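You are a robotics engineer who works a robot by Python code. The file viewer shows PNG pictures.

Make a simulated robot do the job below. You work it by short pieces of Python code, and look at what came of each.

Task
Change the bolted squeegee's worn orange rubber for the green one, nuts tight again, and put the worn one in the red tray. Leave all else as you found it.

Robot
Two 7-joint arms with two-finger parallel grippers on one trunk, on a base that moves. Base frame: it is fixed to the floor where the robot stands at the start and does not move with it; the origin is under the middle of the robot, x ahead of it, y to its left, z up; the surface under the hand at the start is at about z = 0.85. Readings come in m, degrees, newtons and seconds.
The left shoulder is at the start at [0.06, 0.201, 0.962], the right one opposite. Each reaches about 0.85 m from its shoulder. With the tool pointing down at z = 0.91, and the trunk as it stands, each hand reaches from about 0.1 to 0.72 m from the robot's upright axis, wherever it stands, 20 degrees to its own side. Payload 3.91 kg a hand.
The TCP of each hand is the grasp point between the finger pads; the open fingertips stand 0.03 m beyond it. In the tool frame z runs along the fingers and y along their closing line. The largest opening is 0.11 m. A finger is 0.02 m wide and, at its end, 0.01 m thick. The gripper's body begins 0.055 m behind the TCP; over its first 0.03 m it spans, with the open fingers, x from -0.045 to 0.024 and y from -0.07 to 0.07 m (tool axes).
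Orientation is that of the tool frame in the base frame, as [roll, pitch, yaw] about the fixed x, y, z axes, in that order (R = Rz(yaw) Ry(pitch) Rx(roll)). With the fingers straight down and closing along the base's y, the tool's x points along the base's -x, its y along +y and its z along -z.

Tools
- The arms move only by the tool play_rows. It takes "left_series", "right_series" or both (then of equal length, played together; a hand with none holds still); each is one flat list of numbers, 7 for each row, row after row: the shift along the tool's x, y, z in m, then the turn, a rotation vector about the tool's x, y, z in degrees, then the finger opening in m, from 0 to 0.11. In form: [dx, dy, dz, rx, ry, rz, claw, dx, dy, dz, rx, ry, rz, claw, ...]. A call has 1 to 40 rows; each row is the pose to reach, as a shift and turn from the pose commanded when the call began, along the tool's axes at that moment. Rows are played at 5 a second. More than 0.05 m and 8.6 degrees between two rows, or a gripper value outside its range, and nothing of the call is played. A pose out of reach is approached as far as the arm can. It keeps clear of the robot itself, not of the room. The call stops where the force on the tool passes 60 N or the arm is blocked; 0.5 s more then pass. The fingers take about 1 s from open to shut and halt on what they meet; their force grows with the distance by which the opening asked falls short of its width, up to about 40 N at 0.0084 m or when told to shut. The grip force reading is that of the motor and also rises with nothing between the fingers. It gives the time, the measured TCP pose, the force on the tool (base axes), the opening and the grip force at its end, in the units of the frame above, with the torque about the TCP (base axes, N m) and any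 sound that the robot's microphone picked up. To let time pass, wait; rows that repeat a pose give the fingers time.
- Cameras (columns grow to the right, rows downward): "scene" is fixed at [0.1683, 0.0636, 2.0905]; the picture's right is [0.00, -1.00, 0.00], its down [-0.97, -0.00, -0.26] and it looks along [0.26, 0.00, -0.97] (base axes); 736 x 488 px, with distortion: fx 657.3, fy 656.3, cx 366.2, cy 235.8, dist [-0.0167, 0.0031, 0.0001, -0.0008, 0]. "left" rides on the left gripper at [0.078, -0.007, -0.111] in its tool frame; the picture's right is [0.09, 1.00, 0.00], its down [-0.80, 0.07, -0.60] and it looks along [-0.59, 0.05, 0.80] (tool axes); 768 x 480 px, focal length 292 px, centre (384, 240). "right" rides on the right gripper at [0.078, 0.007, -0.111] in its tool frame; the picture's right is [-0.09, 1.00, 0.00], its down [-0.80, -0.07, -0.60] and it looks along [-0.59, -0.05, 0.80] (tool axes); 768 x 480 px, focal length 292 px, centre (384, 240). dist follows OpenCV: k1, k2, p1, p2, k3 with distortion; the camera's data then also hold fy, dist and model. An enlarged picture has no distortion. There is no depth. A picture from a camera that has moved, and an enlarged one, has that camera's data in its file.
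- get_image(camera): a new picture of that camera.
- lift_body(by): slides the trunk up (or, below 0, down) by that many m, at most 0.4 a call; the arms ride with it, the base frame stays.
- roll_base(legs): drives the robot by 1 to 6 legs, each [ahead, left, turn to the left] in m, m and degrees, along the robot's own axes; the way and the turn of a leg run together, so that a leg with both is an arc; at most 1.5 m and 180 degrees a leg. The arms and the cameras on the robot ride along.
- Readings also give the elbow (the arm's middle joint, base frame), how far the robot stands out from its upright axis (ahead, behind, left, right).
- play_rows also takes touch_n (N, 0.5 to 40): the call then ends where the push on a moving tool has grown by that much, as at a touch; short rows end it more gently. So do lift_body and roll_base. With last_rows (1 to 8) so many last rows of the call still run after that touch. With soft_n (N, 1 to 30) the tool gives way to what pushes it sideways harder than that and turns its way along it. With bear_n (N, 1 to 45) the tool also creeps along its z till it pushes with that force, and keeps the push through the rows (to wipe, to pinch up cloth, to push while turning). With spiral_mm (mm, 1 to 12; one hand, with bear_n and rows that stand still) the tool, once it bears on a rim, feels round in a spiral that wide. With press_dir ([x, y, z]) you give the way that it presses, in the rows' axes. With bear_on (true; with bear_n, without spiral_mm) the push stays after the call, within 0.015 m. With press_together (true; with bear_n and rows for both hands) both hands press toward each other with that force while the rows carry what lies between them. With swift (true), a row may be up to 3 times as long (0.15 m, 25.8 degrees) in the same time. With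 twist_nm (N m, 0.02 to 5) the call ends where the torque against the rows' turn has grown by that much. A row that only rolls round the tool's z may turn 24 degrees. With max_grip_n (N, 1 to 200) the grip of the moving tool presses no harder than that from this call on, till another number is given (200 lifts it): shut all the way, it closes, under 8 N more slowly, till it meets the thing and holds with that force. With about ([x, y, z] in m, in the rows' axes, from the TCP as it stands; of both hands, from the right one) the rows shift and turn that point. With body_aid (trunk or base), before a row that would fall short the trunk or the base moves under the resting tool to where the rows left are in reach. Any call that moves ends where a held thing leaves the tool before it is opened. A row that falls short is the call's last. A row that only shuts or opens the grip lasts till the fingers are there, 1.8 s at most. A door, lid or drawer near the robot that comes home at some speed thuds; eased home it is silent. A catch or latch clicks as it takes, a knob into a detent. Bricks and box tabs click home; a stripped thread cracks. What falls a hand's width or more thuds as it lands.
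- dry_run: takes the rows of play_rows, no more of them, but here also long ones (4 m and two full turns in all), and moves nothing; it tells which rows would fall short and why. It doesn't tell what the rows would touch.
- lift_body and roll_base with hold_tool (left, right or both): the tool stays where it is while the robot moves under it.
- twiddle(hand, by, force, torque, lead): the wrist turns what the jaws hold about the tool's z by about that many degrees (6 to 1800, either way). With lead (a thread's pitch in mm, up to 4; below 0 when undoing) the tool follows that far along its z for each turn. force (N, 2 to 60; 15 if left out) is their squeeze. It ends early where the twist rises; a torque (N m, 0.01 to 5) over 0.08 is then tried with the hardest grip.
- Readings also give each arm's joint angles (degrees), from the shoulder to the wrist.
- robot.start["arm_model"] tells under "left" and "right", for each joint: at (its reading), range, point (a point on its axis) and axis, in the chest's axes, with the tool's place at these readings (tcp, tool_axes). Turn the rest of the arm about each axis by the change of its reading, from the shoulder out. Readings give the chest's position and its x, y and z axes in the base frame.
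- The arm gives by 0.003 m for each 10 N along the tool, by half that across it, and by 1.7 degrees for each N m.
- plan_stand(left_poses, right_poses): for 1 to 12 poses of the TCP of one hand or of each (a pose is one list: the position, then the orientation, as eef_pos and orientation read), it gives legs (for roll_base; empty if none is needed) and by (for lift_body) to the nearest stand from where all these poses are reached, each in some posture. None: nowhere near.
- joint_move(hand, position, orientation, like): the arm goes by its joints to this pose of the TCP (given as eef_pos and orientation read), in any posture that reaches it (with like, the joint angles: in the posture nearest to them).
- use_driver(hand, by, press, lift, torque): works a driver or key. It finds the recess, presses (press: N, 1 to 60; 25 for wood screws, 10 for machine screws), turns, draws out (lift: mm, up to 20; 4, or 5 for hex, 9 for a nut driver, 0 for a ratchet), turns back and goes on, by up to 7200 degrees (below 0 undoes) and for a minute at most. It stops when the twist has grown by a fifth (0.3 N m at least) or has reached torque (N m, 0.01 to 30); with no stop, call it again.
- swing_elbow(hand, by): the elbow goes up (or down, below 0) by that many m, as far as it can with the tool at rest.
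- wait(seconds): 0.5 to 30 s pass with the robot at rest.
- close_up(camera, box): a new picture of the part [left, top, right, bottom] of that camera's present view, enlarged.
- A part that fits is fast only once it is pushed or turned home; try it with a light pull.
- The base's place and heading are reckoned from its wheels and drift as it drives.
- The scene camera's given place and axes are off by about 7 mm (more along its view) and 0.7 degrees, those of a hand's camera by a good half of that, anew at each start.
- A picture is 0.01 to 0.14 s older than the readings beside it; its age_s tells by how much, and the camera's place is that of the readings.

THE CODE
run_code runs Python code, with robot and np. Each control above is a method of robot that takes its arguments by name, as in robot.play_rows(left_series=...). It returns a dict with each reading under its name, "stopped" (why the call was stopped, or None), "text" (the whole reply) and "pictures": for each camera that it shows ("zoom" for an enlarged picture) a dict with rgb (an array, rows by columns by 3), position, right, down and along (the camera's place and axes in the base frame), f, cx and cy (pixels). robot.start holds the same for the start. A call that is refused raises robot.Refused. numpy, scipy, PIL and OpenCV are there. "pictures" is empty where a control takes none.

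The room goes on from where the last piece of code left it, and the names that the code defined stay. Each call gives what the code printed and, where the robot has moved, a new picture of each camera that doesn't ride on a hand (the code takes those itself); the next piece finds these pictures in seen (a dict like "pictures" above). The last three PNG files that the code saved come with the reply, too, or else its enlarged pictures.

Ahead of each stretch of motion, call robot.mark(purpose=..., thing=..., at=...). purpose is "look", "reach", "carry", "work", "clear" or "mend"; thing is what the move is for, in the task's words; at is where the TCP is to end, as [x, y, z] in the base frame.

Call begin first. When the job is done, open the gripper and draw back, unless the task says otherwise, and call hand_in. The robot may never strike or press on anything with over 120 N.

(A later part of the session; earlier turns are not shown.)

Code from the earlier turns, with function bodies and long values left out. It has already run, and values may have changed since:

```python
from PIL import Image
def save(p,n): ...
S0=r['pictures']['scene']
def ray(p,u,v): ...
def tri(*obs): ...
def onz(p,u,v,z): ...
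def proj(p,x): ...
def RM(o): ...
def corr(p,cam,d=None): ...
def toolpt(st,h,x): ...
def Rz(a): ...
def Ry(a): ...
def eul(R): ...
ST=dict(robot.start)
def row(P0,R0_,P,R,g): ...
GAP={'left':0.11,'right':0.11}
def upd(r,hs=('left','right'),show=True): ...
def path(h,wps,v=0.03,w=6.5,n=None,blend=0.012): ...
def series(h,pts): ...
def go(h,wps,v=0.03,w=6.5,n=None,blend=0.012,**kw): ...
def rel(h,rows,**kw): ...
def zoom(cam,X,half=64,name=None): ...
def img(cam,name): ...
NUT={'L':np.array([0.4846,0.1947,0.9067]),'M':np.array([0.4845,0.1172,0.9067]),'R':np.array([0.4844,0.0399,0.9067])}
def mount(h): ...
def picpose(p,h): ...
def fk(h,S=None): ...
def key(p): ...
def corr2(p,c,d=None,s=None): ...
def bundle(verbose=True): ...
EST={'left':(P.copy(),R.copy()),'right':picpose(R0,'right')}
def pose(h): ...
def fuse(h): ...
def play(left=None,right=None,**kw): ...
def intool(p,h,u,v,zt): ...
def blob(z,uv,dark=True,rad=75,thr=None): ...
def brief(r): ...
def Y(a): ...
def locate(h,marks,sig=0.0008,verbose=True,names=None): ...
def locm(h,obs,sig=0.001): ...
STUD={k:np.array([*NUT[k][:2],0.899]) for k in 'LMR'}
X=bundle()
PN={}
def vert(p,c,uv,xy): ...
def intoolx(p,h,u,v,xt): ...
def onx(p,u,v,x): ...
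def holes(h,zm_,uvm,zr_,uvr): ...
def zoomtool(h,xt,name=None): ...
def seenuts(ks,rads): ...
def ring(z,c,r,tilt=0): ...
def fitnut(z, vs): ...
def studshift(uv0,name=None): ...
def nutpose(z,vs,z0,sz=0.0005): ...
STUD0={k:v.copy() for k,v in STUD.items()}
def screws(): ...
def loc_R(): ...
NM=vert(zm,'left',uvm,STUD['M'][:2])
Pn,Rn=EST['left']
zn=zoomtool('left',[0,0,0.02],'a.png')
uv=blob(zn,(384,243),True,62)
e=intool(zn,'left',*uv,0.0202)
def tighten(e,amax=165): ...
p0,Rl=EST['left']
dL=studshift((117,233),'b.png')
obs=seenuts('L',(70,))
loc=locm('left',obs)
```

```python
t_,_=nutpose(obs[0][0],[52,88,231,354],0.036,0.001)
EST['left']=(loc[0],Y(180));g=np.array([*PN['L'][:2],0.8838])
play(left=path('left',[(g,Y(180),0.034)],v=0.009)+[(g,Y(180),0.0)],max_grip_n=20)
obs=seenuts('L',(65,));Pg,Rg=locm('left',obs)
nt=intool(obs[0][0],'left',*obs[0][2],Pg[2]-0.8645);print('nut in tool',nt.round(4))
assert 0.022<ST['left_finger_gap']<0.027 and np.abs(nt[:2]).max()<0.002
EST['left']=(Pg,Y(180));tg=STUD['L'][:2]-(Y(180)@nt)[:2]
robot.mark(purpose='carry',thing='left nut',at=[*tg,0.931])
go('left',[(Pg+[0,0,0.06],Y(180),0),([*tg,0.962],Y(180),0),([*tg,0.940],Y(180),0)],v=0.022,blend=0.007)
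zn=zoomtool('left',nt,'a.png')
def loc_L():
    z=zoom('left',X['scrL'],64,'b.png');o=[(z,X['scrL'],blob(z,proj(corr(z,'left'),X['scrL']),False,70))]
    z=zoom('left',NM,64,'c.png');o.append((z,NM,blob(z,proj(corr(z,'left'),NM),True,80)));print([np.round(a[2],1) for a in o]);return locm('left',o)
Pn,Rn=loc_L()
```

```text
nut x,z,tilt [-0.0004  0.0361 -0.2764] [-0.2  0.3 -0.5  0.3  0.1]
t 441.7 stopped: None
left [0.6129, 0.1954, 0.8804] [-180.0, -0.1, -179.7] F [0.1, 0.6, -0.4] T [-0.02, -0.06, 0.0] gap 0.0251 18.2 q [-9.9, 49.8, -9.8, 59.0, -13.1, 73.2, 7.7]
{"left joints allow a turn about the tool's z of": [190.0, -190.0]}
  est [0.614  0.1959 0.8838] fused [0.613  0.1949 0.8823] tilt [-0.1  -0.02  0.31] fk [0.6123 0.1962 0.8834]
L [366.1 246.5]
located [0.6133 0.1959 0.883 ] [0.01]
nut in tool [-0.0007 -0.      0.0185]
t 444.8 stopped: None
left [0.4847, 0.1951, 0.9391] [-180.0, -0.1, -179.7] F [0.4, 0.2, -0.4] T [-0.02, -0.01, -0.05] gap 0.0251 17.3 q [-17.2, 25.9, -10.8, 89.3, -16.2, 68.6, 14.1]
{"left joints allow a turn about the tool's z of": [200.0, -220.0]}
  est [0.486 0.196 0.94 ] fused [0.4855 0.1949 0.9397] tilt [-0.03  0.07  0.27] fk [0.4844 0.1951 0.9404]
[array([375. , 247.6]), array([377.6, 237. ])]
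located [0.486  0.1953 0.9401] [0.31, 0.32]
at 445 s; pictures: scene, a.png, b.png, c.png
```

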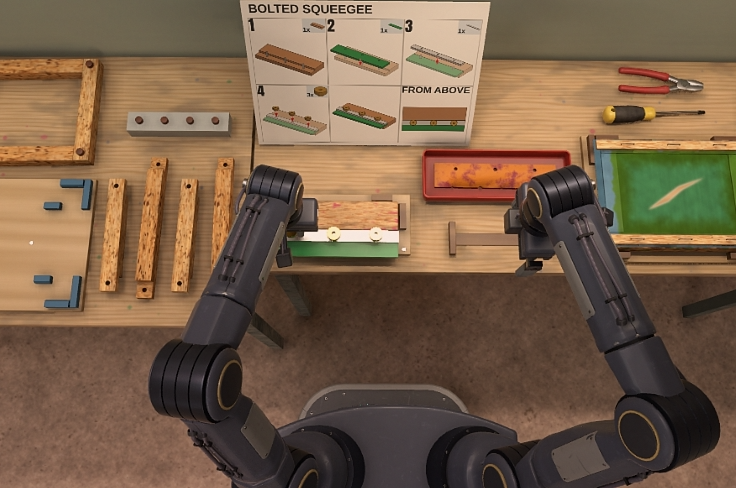

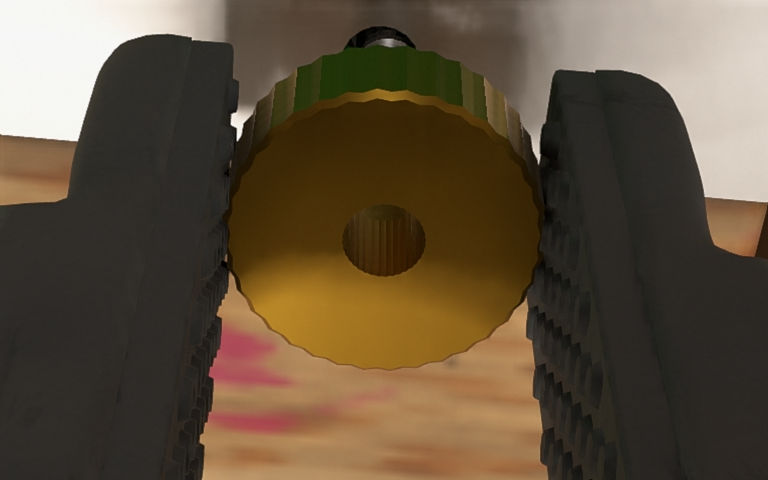

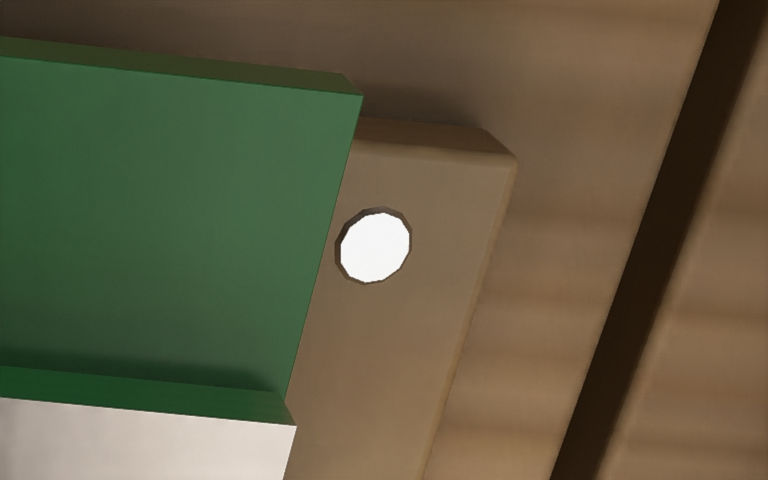

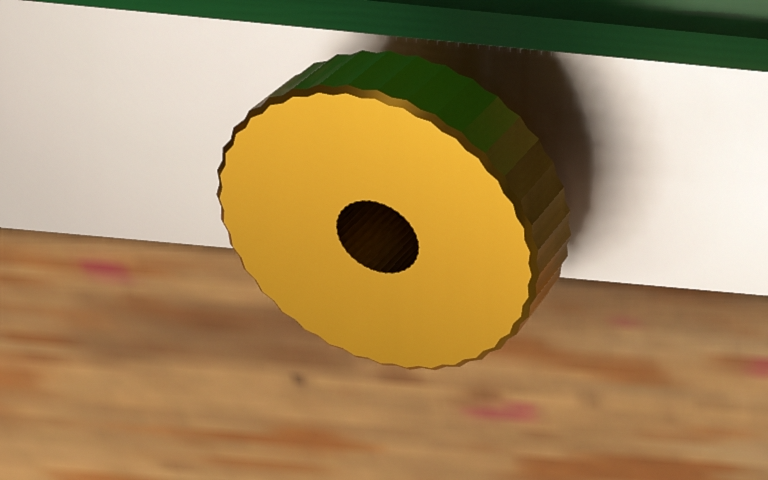

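```python
nt,nb=nutpose(zn,[45,89,240.5,370],0.0187)
print('nut bottom - stud',((Pn+Rn@nb-STUD['L'])*1000).round(2))
EST['left']=(Pn,Y(180));b=STUD['L']-Rn@nb
assert np.linalg.norm(b[:2]-Pn[:2])<0.002
r=play(left=[(b+[0,0,d],Y(180),0) for d in(0.004,0.002,0.0,-0.001,-0.002,-0.003,-0.004,-0.005,-0.006)],touch_n=3)
zn=zoomtool('left',nt,'a.png')
Pn,Rn=loc_L();print('nut bottom - stud',((Pn+Rn@nb-STUD['L'])*1000).round(2))
```

```text
nut x,z,tilt [-0.0009  0.0188 -0.4177] [-0.2  0.1 -0.1  0.2  0.2]
nut bottom - stud [ 0.19 -0.64  7.48]
t 447.2 stopped: stopped in row 9 (left hand): the force on the tool changed by as much as was asked; the commanded pose now lies on the row's line, as far along as the tool got
left [0.4856, 0.1944, 0.9269] [-180.0, -0.1, -179.7] F [0.8, 0.4, -0.2] T [-0.03, 0.0, 0.02] gap 0.0251 17.8 q [-16.8, 26.6, -10.9, 90.4, -16.3, 66.7, 14.1]
{"left joints allow a turn about the tool's z of": [200.0, -220.0], 'stopped in row 9 (left hand)': "the force on the tool changed by as much as was asked; the commanded pose now lies on the row's line, as far along as the tool got"}
  est [0.4861 0.1946 0.9284] fused [0.4861 0.1946 0.9284] tilt [-0.05  0.01  0.26] fk [0.4845 0.1952 0.9292]
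[array([378. , 257.1]), array([367.1, 255.2])]
located [0.4857 0.1956 0.9285] [0.29, 0.28]
nut bottom - stud [-0.04 -0.45 -4.1 ]
at 447 s; pictures: scene, a.png, b.png, c.png
```

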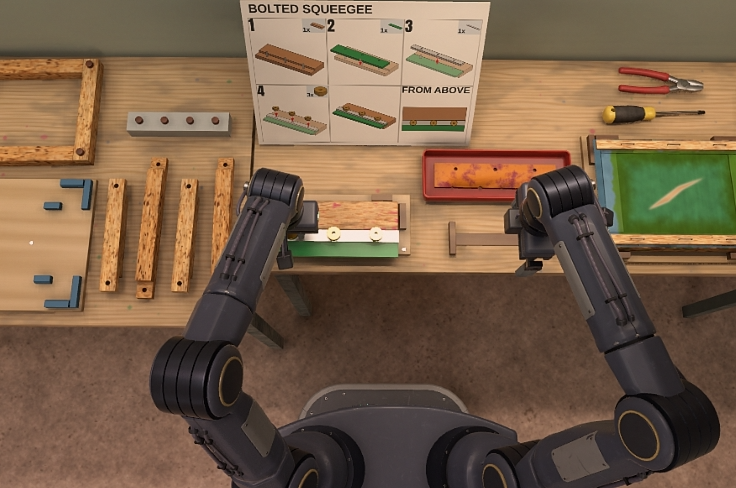

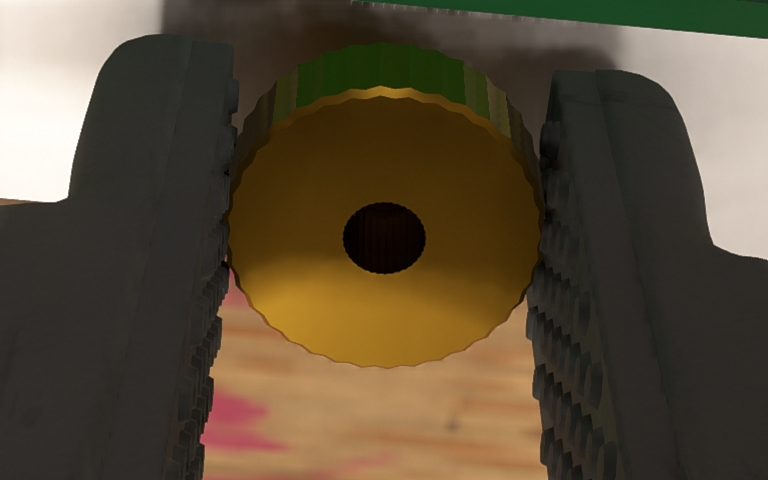

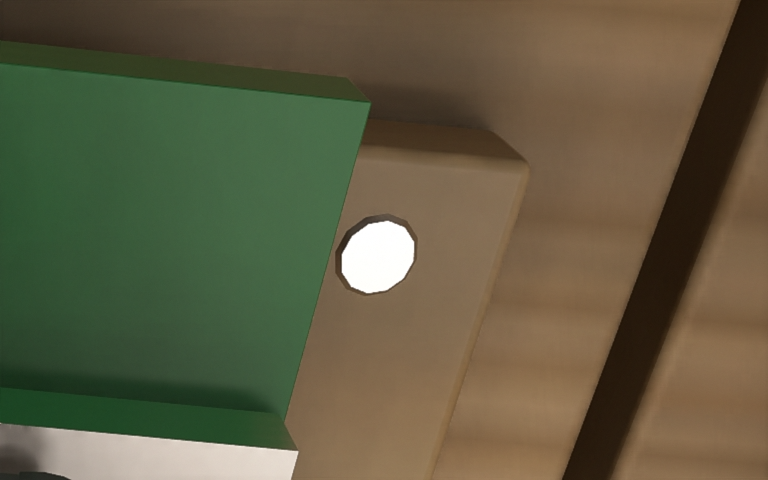

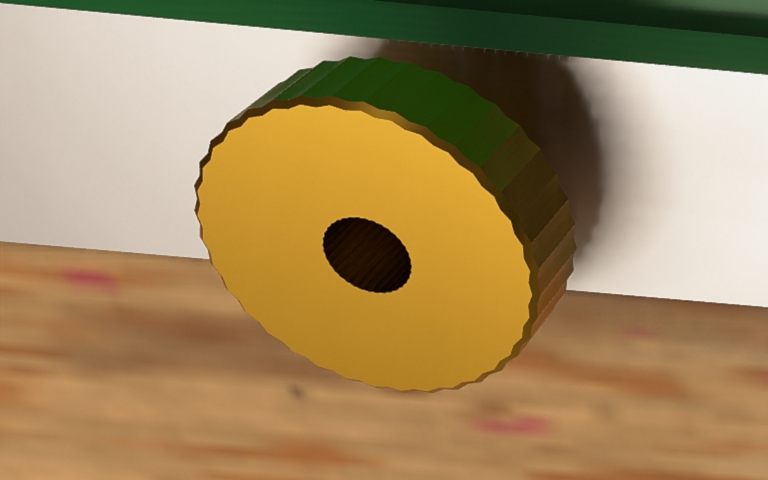

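```python
robot.mark(purpose='work',thing='left nut',at=[*STUD['L'][:2],0.925])
FK0=fk('left')[0]
angs=[8,24]+list(range(46,179,22))+[190]
r=rel('left',[[0,0,0,0,0,a,0] for a in angs],bear_n=4,twist_nm=0.3,about=[-0.0006,0,0.0],max_grip_n=200)
print(fk('left')[0]-FK0);assert not r['stopped']
r=robot.twiddle(hand='left',by=1620,force=30,torque=0.5,lead=1.1);brief(r)
EST['left']=fuse('left');GAP['left']=ST['left_finger_gap'];print(EST['left'][0].round(4),eul(EST['left'][1]).round(2),fk('left')[0]-FK0)
zn=zoomtool('left',[0,0,0.019],'a.png');img('left','b.png')
```

```text
t 449.8 stopped: None
left [0.4862, 0.1949, 0.9274] [-179.8, 0.4, -9.5] F [-4.9, 0.1, 1.8] T [0.04, 0.19, 0.01] gap 0.0245 38.6 q [8.9, 28.6, 25.0, 90.0, -33.0, 72.5, -163.0]
{"left joints allow a turn about the tool's z of": [10.0, -360.0]}
[-0.00016874 -0.0005026  -0.001283  ]
t: 516.1
left_eef_pos: [0.4852, 0.1949, 0.9252]
left_orientation: [-180.0, -0.6, 156.2]
left_force: [0.5, -0.3, 0.0]
left_mean force: [0.2, 0.16, -0.66]
left_torque: [0.01, 0.0, 0.0]
left_finger_gap: 0.0389
left_grip_force: 0.1
left_joint angles: [-11.5, 26.8, -3.5, 90.3, -19.9, 67.6, -7.0]
left_elbow: [0.209, 0.2729, 1.2525]
fingers rolled: 1334.0
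strokes: 11
stopped: the twist at the wrist rose to the torque asked for
[0.4854 0.1947 0.9249] [-179.97   -0.5   156.21] [-0.00084138 -0.00197188 -0.00336556]
at 516 s; pictures: scene, a.png, b.png
```

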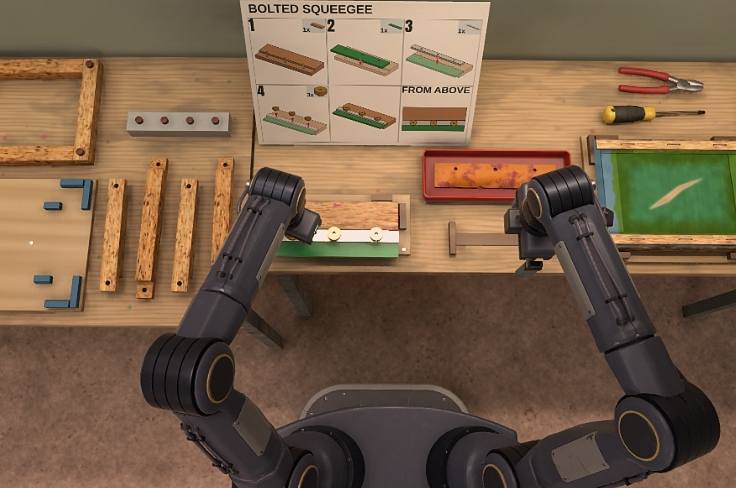

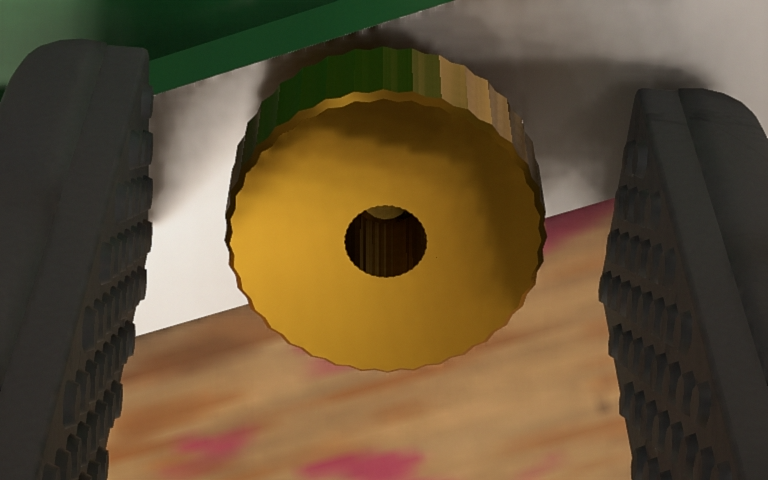

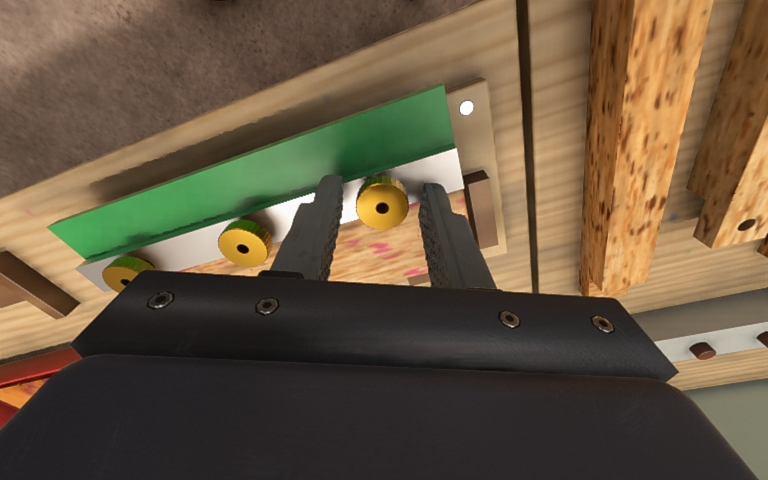

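```python
p0,Rl=EST['left']
robot.mark(purpose='clear',thing='squeegee',at=[0.43,0.31,1.04])
go('left',[(p0+[0,0,0.045],Rl,0.05),([0.43,0.31,1.04],Y(170),0.11)],v=0.028,blend=0.008)
r=robot.close_up(camera='scene',box=[250,170,430,280]);zf=r['pictures']['zoom'];save(zf,'a.png')
zl_=zoom('left',NUT['M'],130,'b.png')
S1=robot.get_image(camera='scene')['pictures']['scene']
a=S0['rgb'].astype(float);b=S1['rgb'].astype(float);b*=np.median(a/(b+1))
Image.fromarray(np.clip(np.abs(a-b)*3,0,255).astype(np.uint8)).save('c.png')
```

```text
t 518.6 stopped: None
left [0.4295, 0.311, 1.0385] [-179.7, 0.2, 169.8] F [-0.3, -0.2, 1.0] T [-0.01, 0.02, 0.02] gap 0.1081 0.0 q [-6.2, 9.7, -8.2, 85.4, -18.5, 84.4, -10.3]
{"left joints allow a turn about the tool's z of": [160.0, -180.0]}
  est [0.43 0.31 1.04] fused [0.4297 0.3104 1.0392] tilt [-0.3  -0.3  -0.16] fk [0.4277 0.3095 1.0387]
at 519 s; pictures: scene, a.png, b.png, c.png
```

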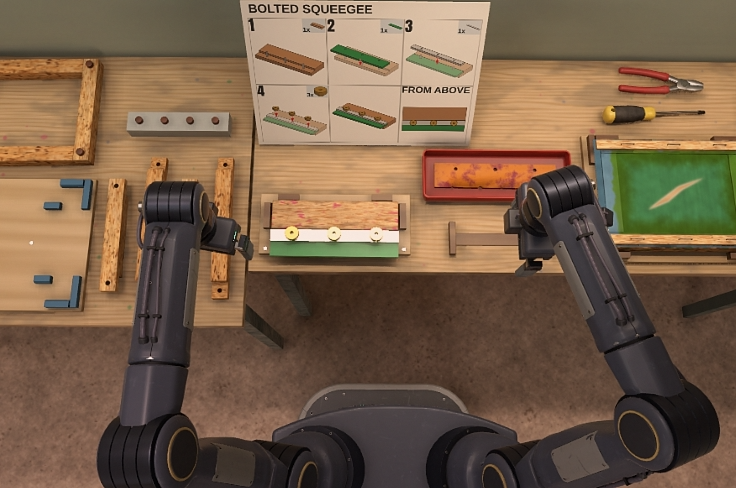

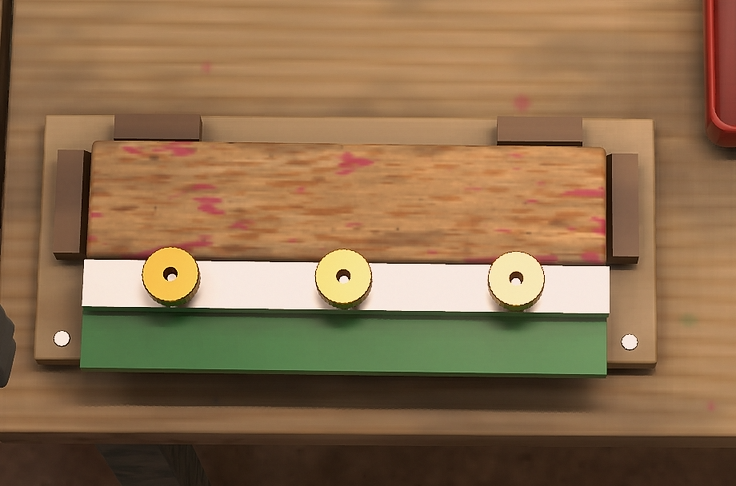

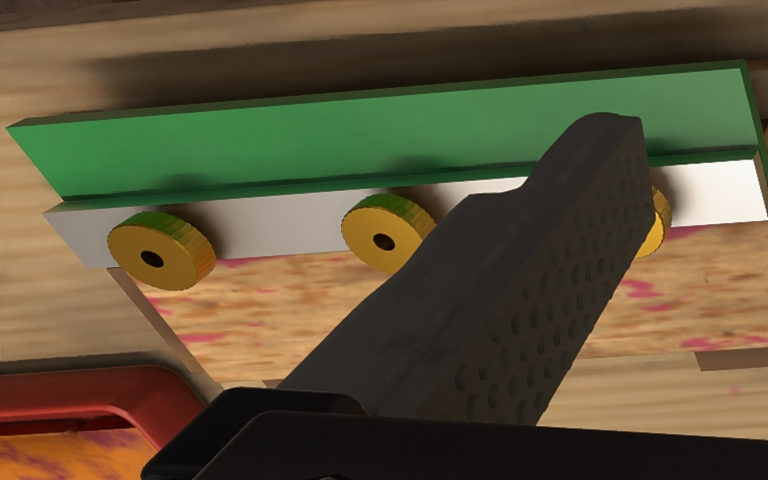

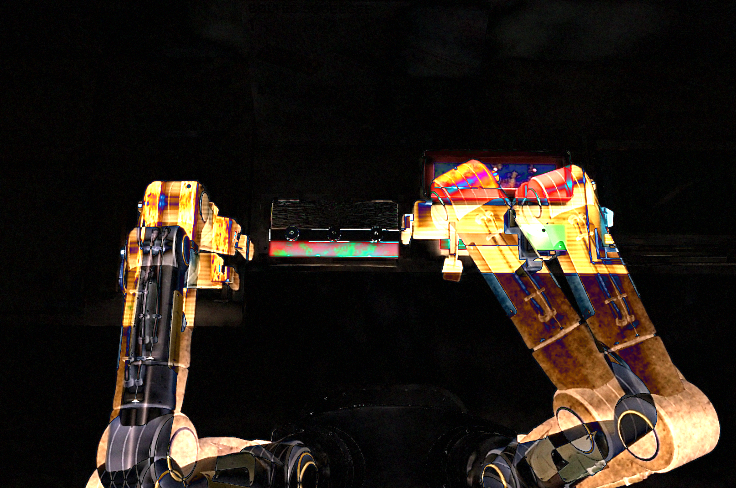

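```python
c1=corr(zf,'scene');c2=corr(zl_,'left')
for n,a,b,z0 in[('nutR',(516.5,278.5),(152,258.5),0.9062),('nutM',(344,276.5),(384,242),0.9064),('strip R',(609.5,312.5),(43,213),0.8911),('strip L',(82,305.5),(753,160),0.8915),('rubber R',(607,373),(6,127),0.8833),('rubber L',(80.5,366.5),(741,69),0.8835)]:
    print(n,tri((c1,*a),(c2,*b)),z0)
r=robot.close_up(camera='scene',box=[415,145,585,260]);save(r['pictures']['zoom'],'a.png');img('right','b.png');
```

```text
nutR (array([0.4844, 0.039 , 0.9066]), [0.1, 0.1]) 0.9062
nutM (array([0.4851, 0.1165, 0.9064]), [0.1, 0.1]) 0.9064
strip R (array([ 0.4727, -0.0036,  0.8912]), [0.3, 0.3]) 0.8911
strip L (array([0.4747, 0.2357, 0.8915]), [0.0, 0.0]) 0.8915
rubber R (array([ 0.4461, -0.0026,  0.8832]), [0.5, 0.5]) 0.8833
rubber L (array([0.4484, 0.2365, 0.8824]), [0.0, 0.0]) 0.8835
at 519 s; pictures: a.png, b.png
```

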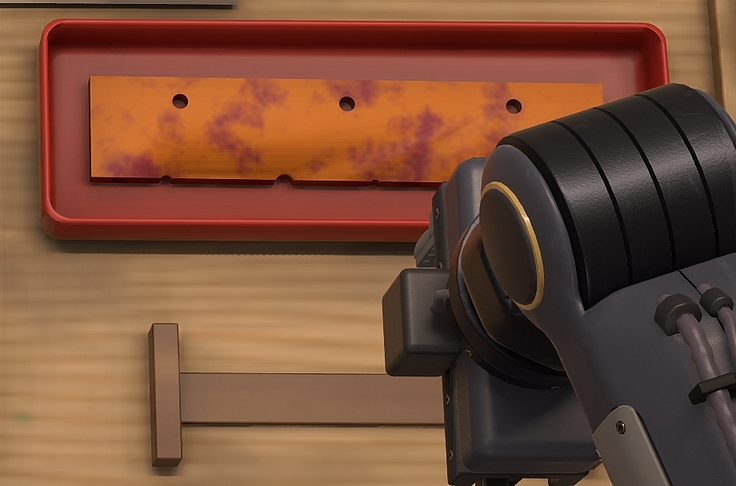

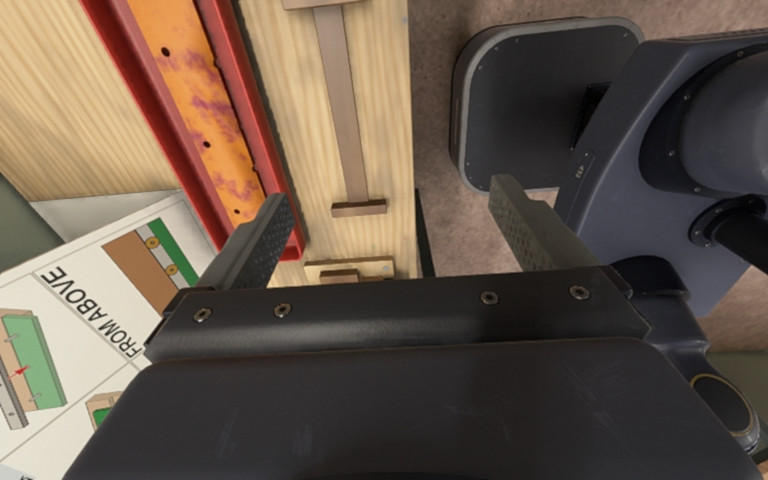

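Request:
hand_in()

```text
Handed in.
```

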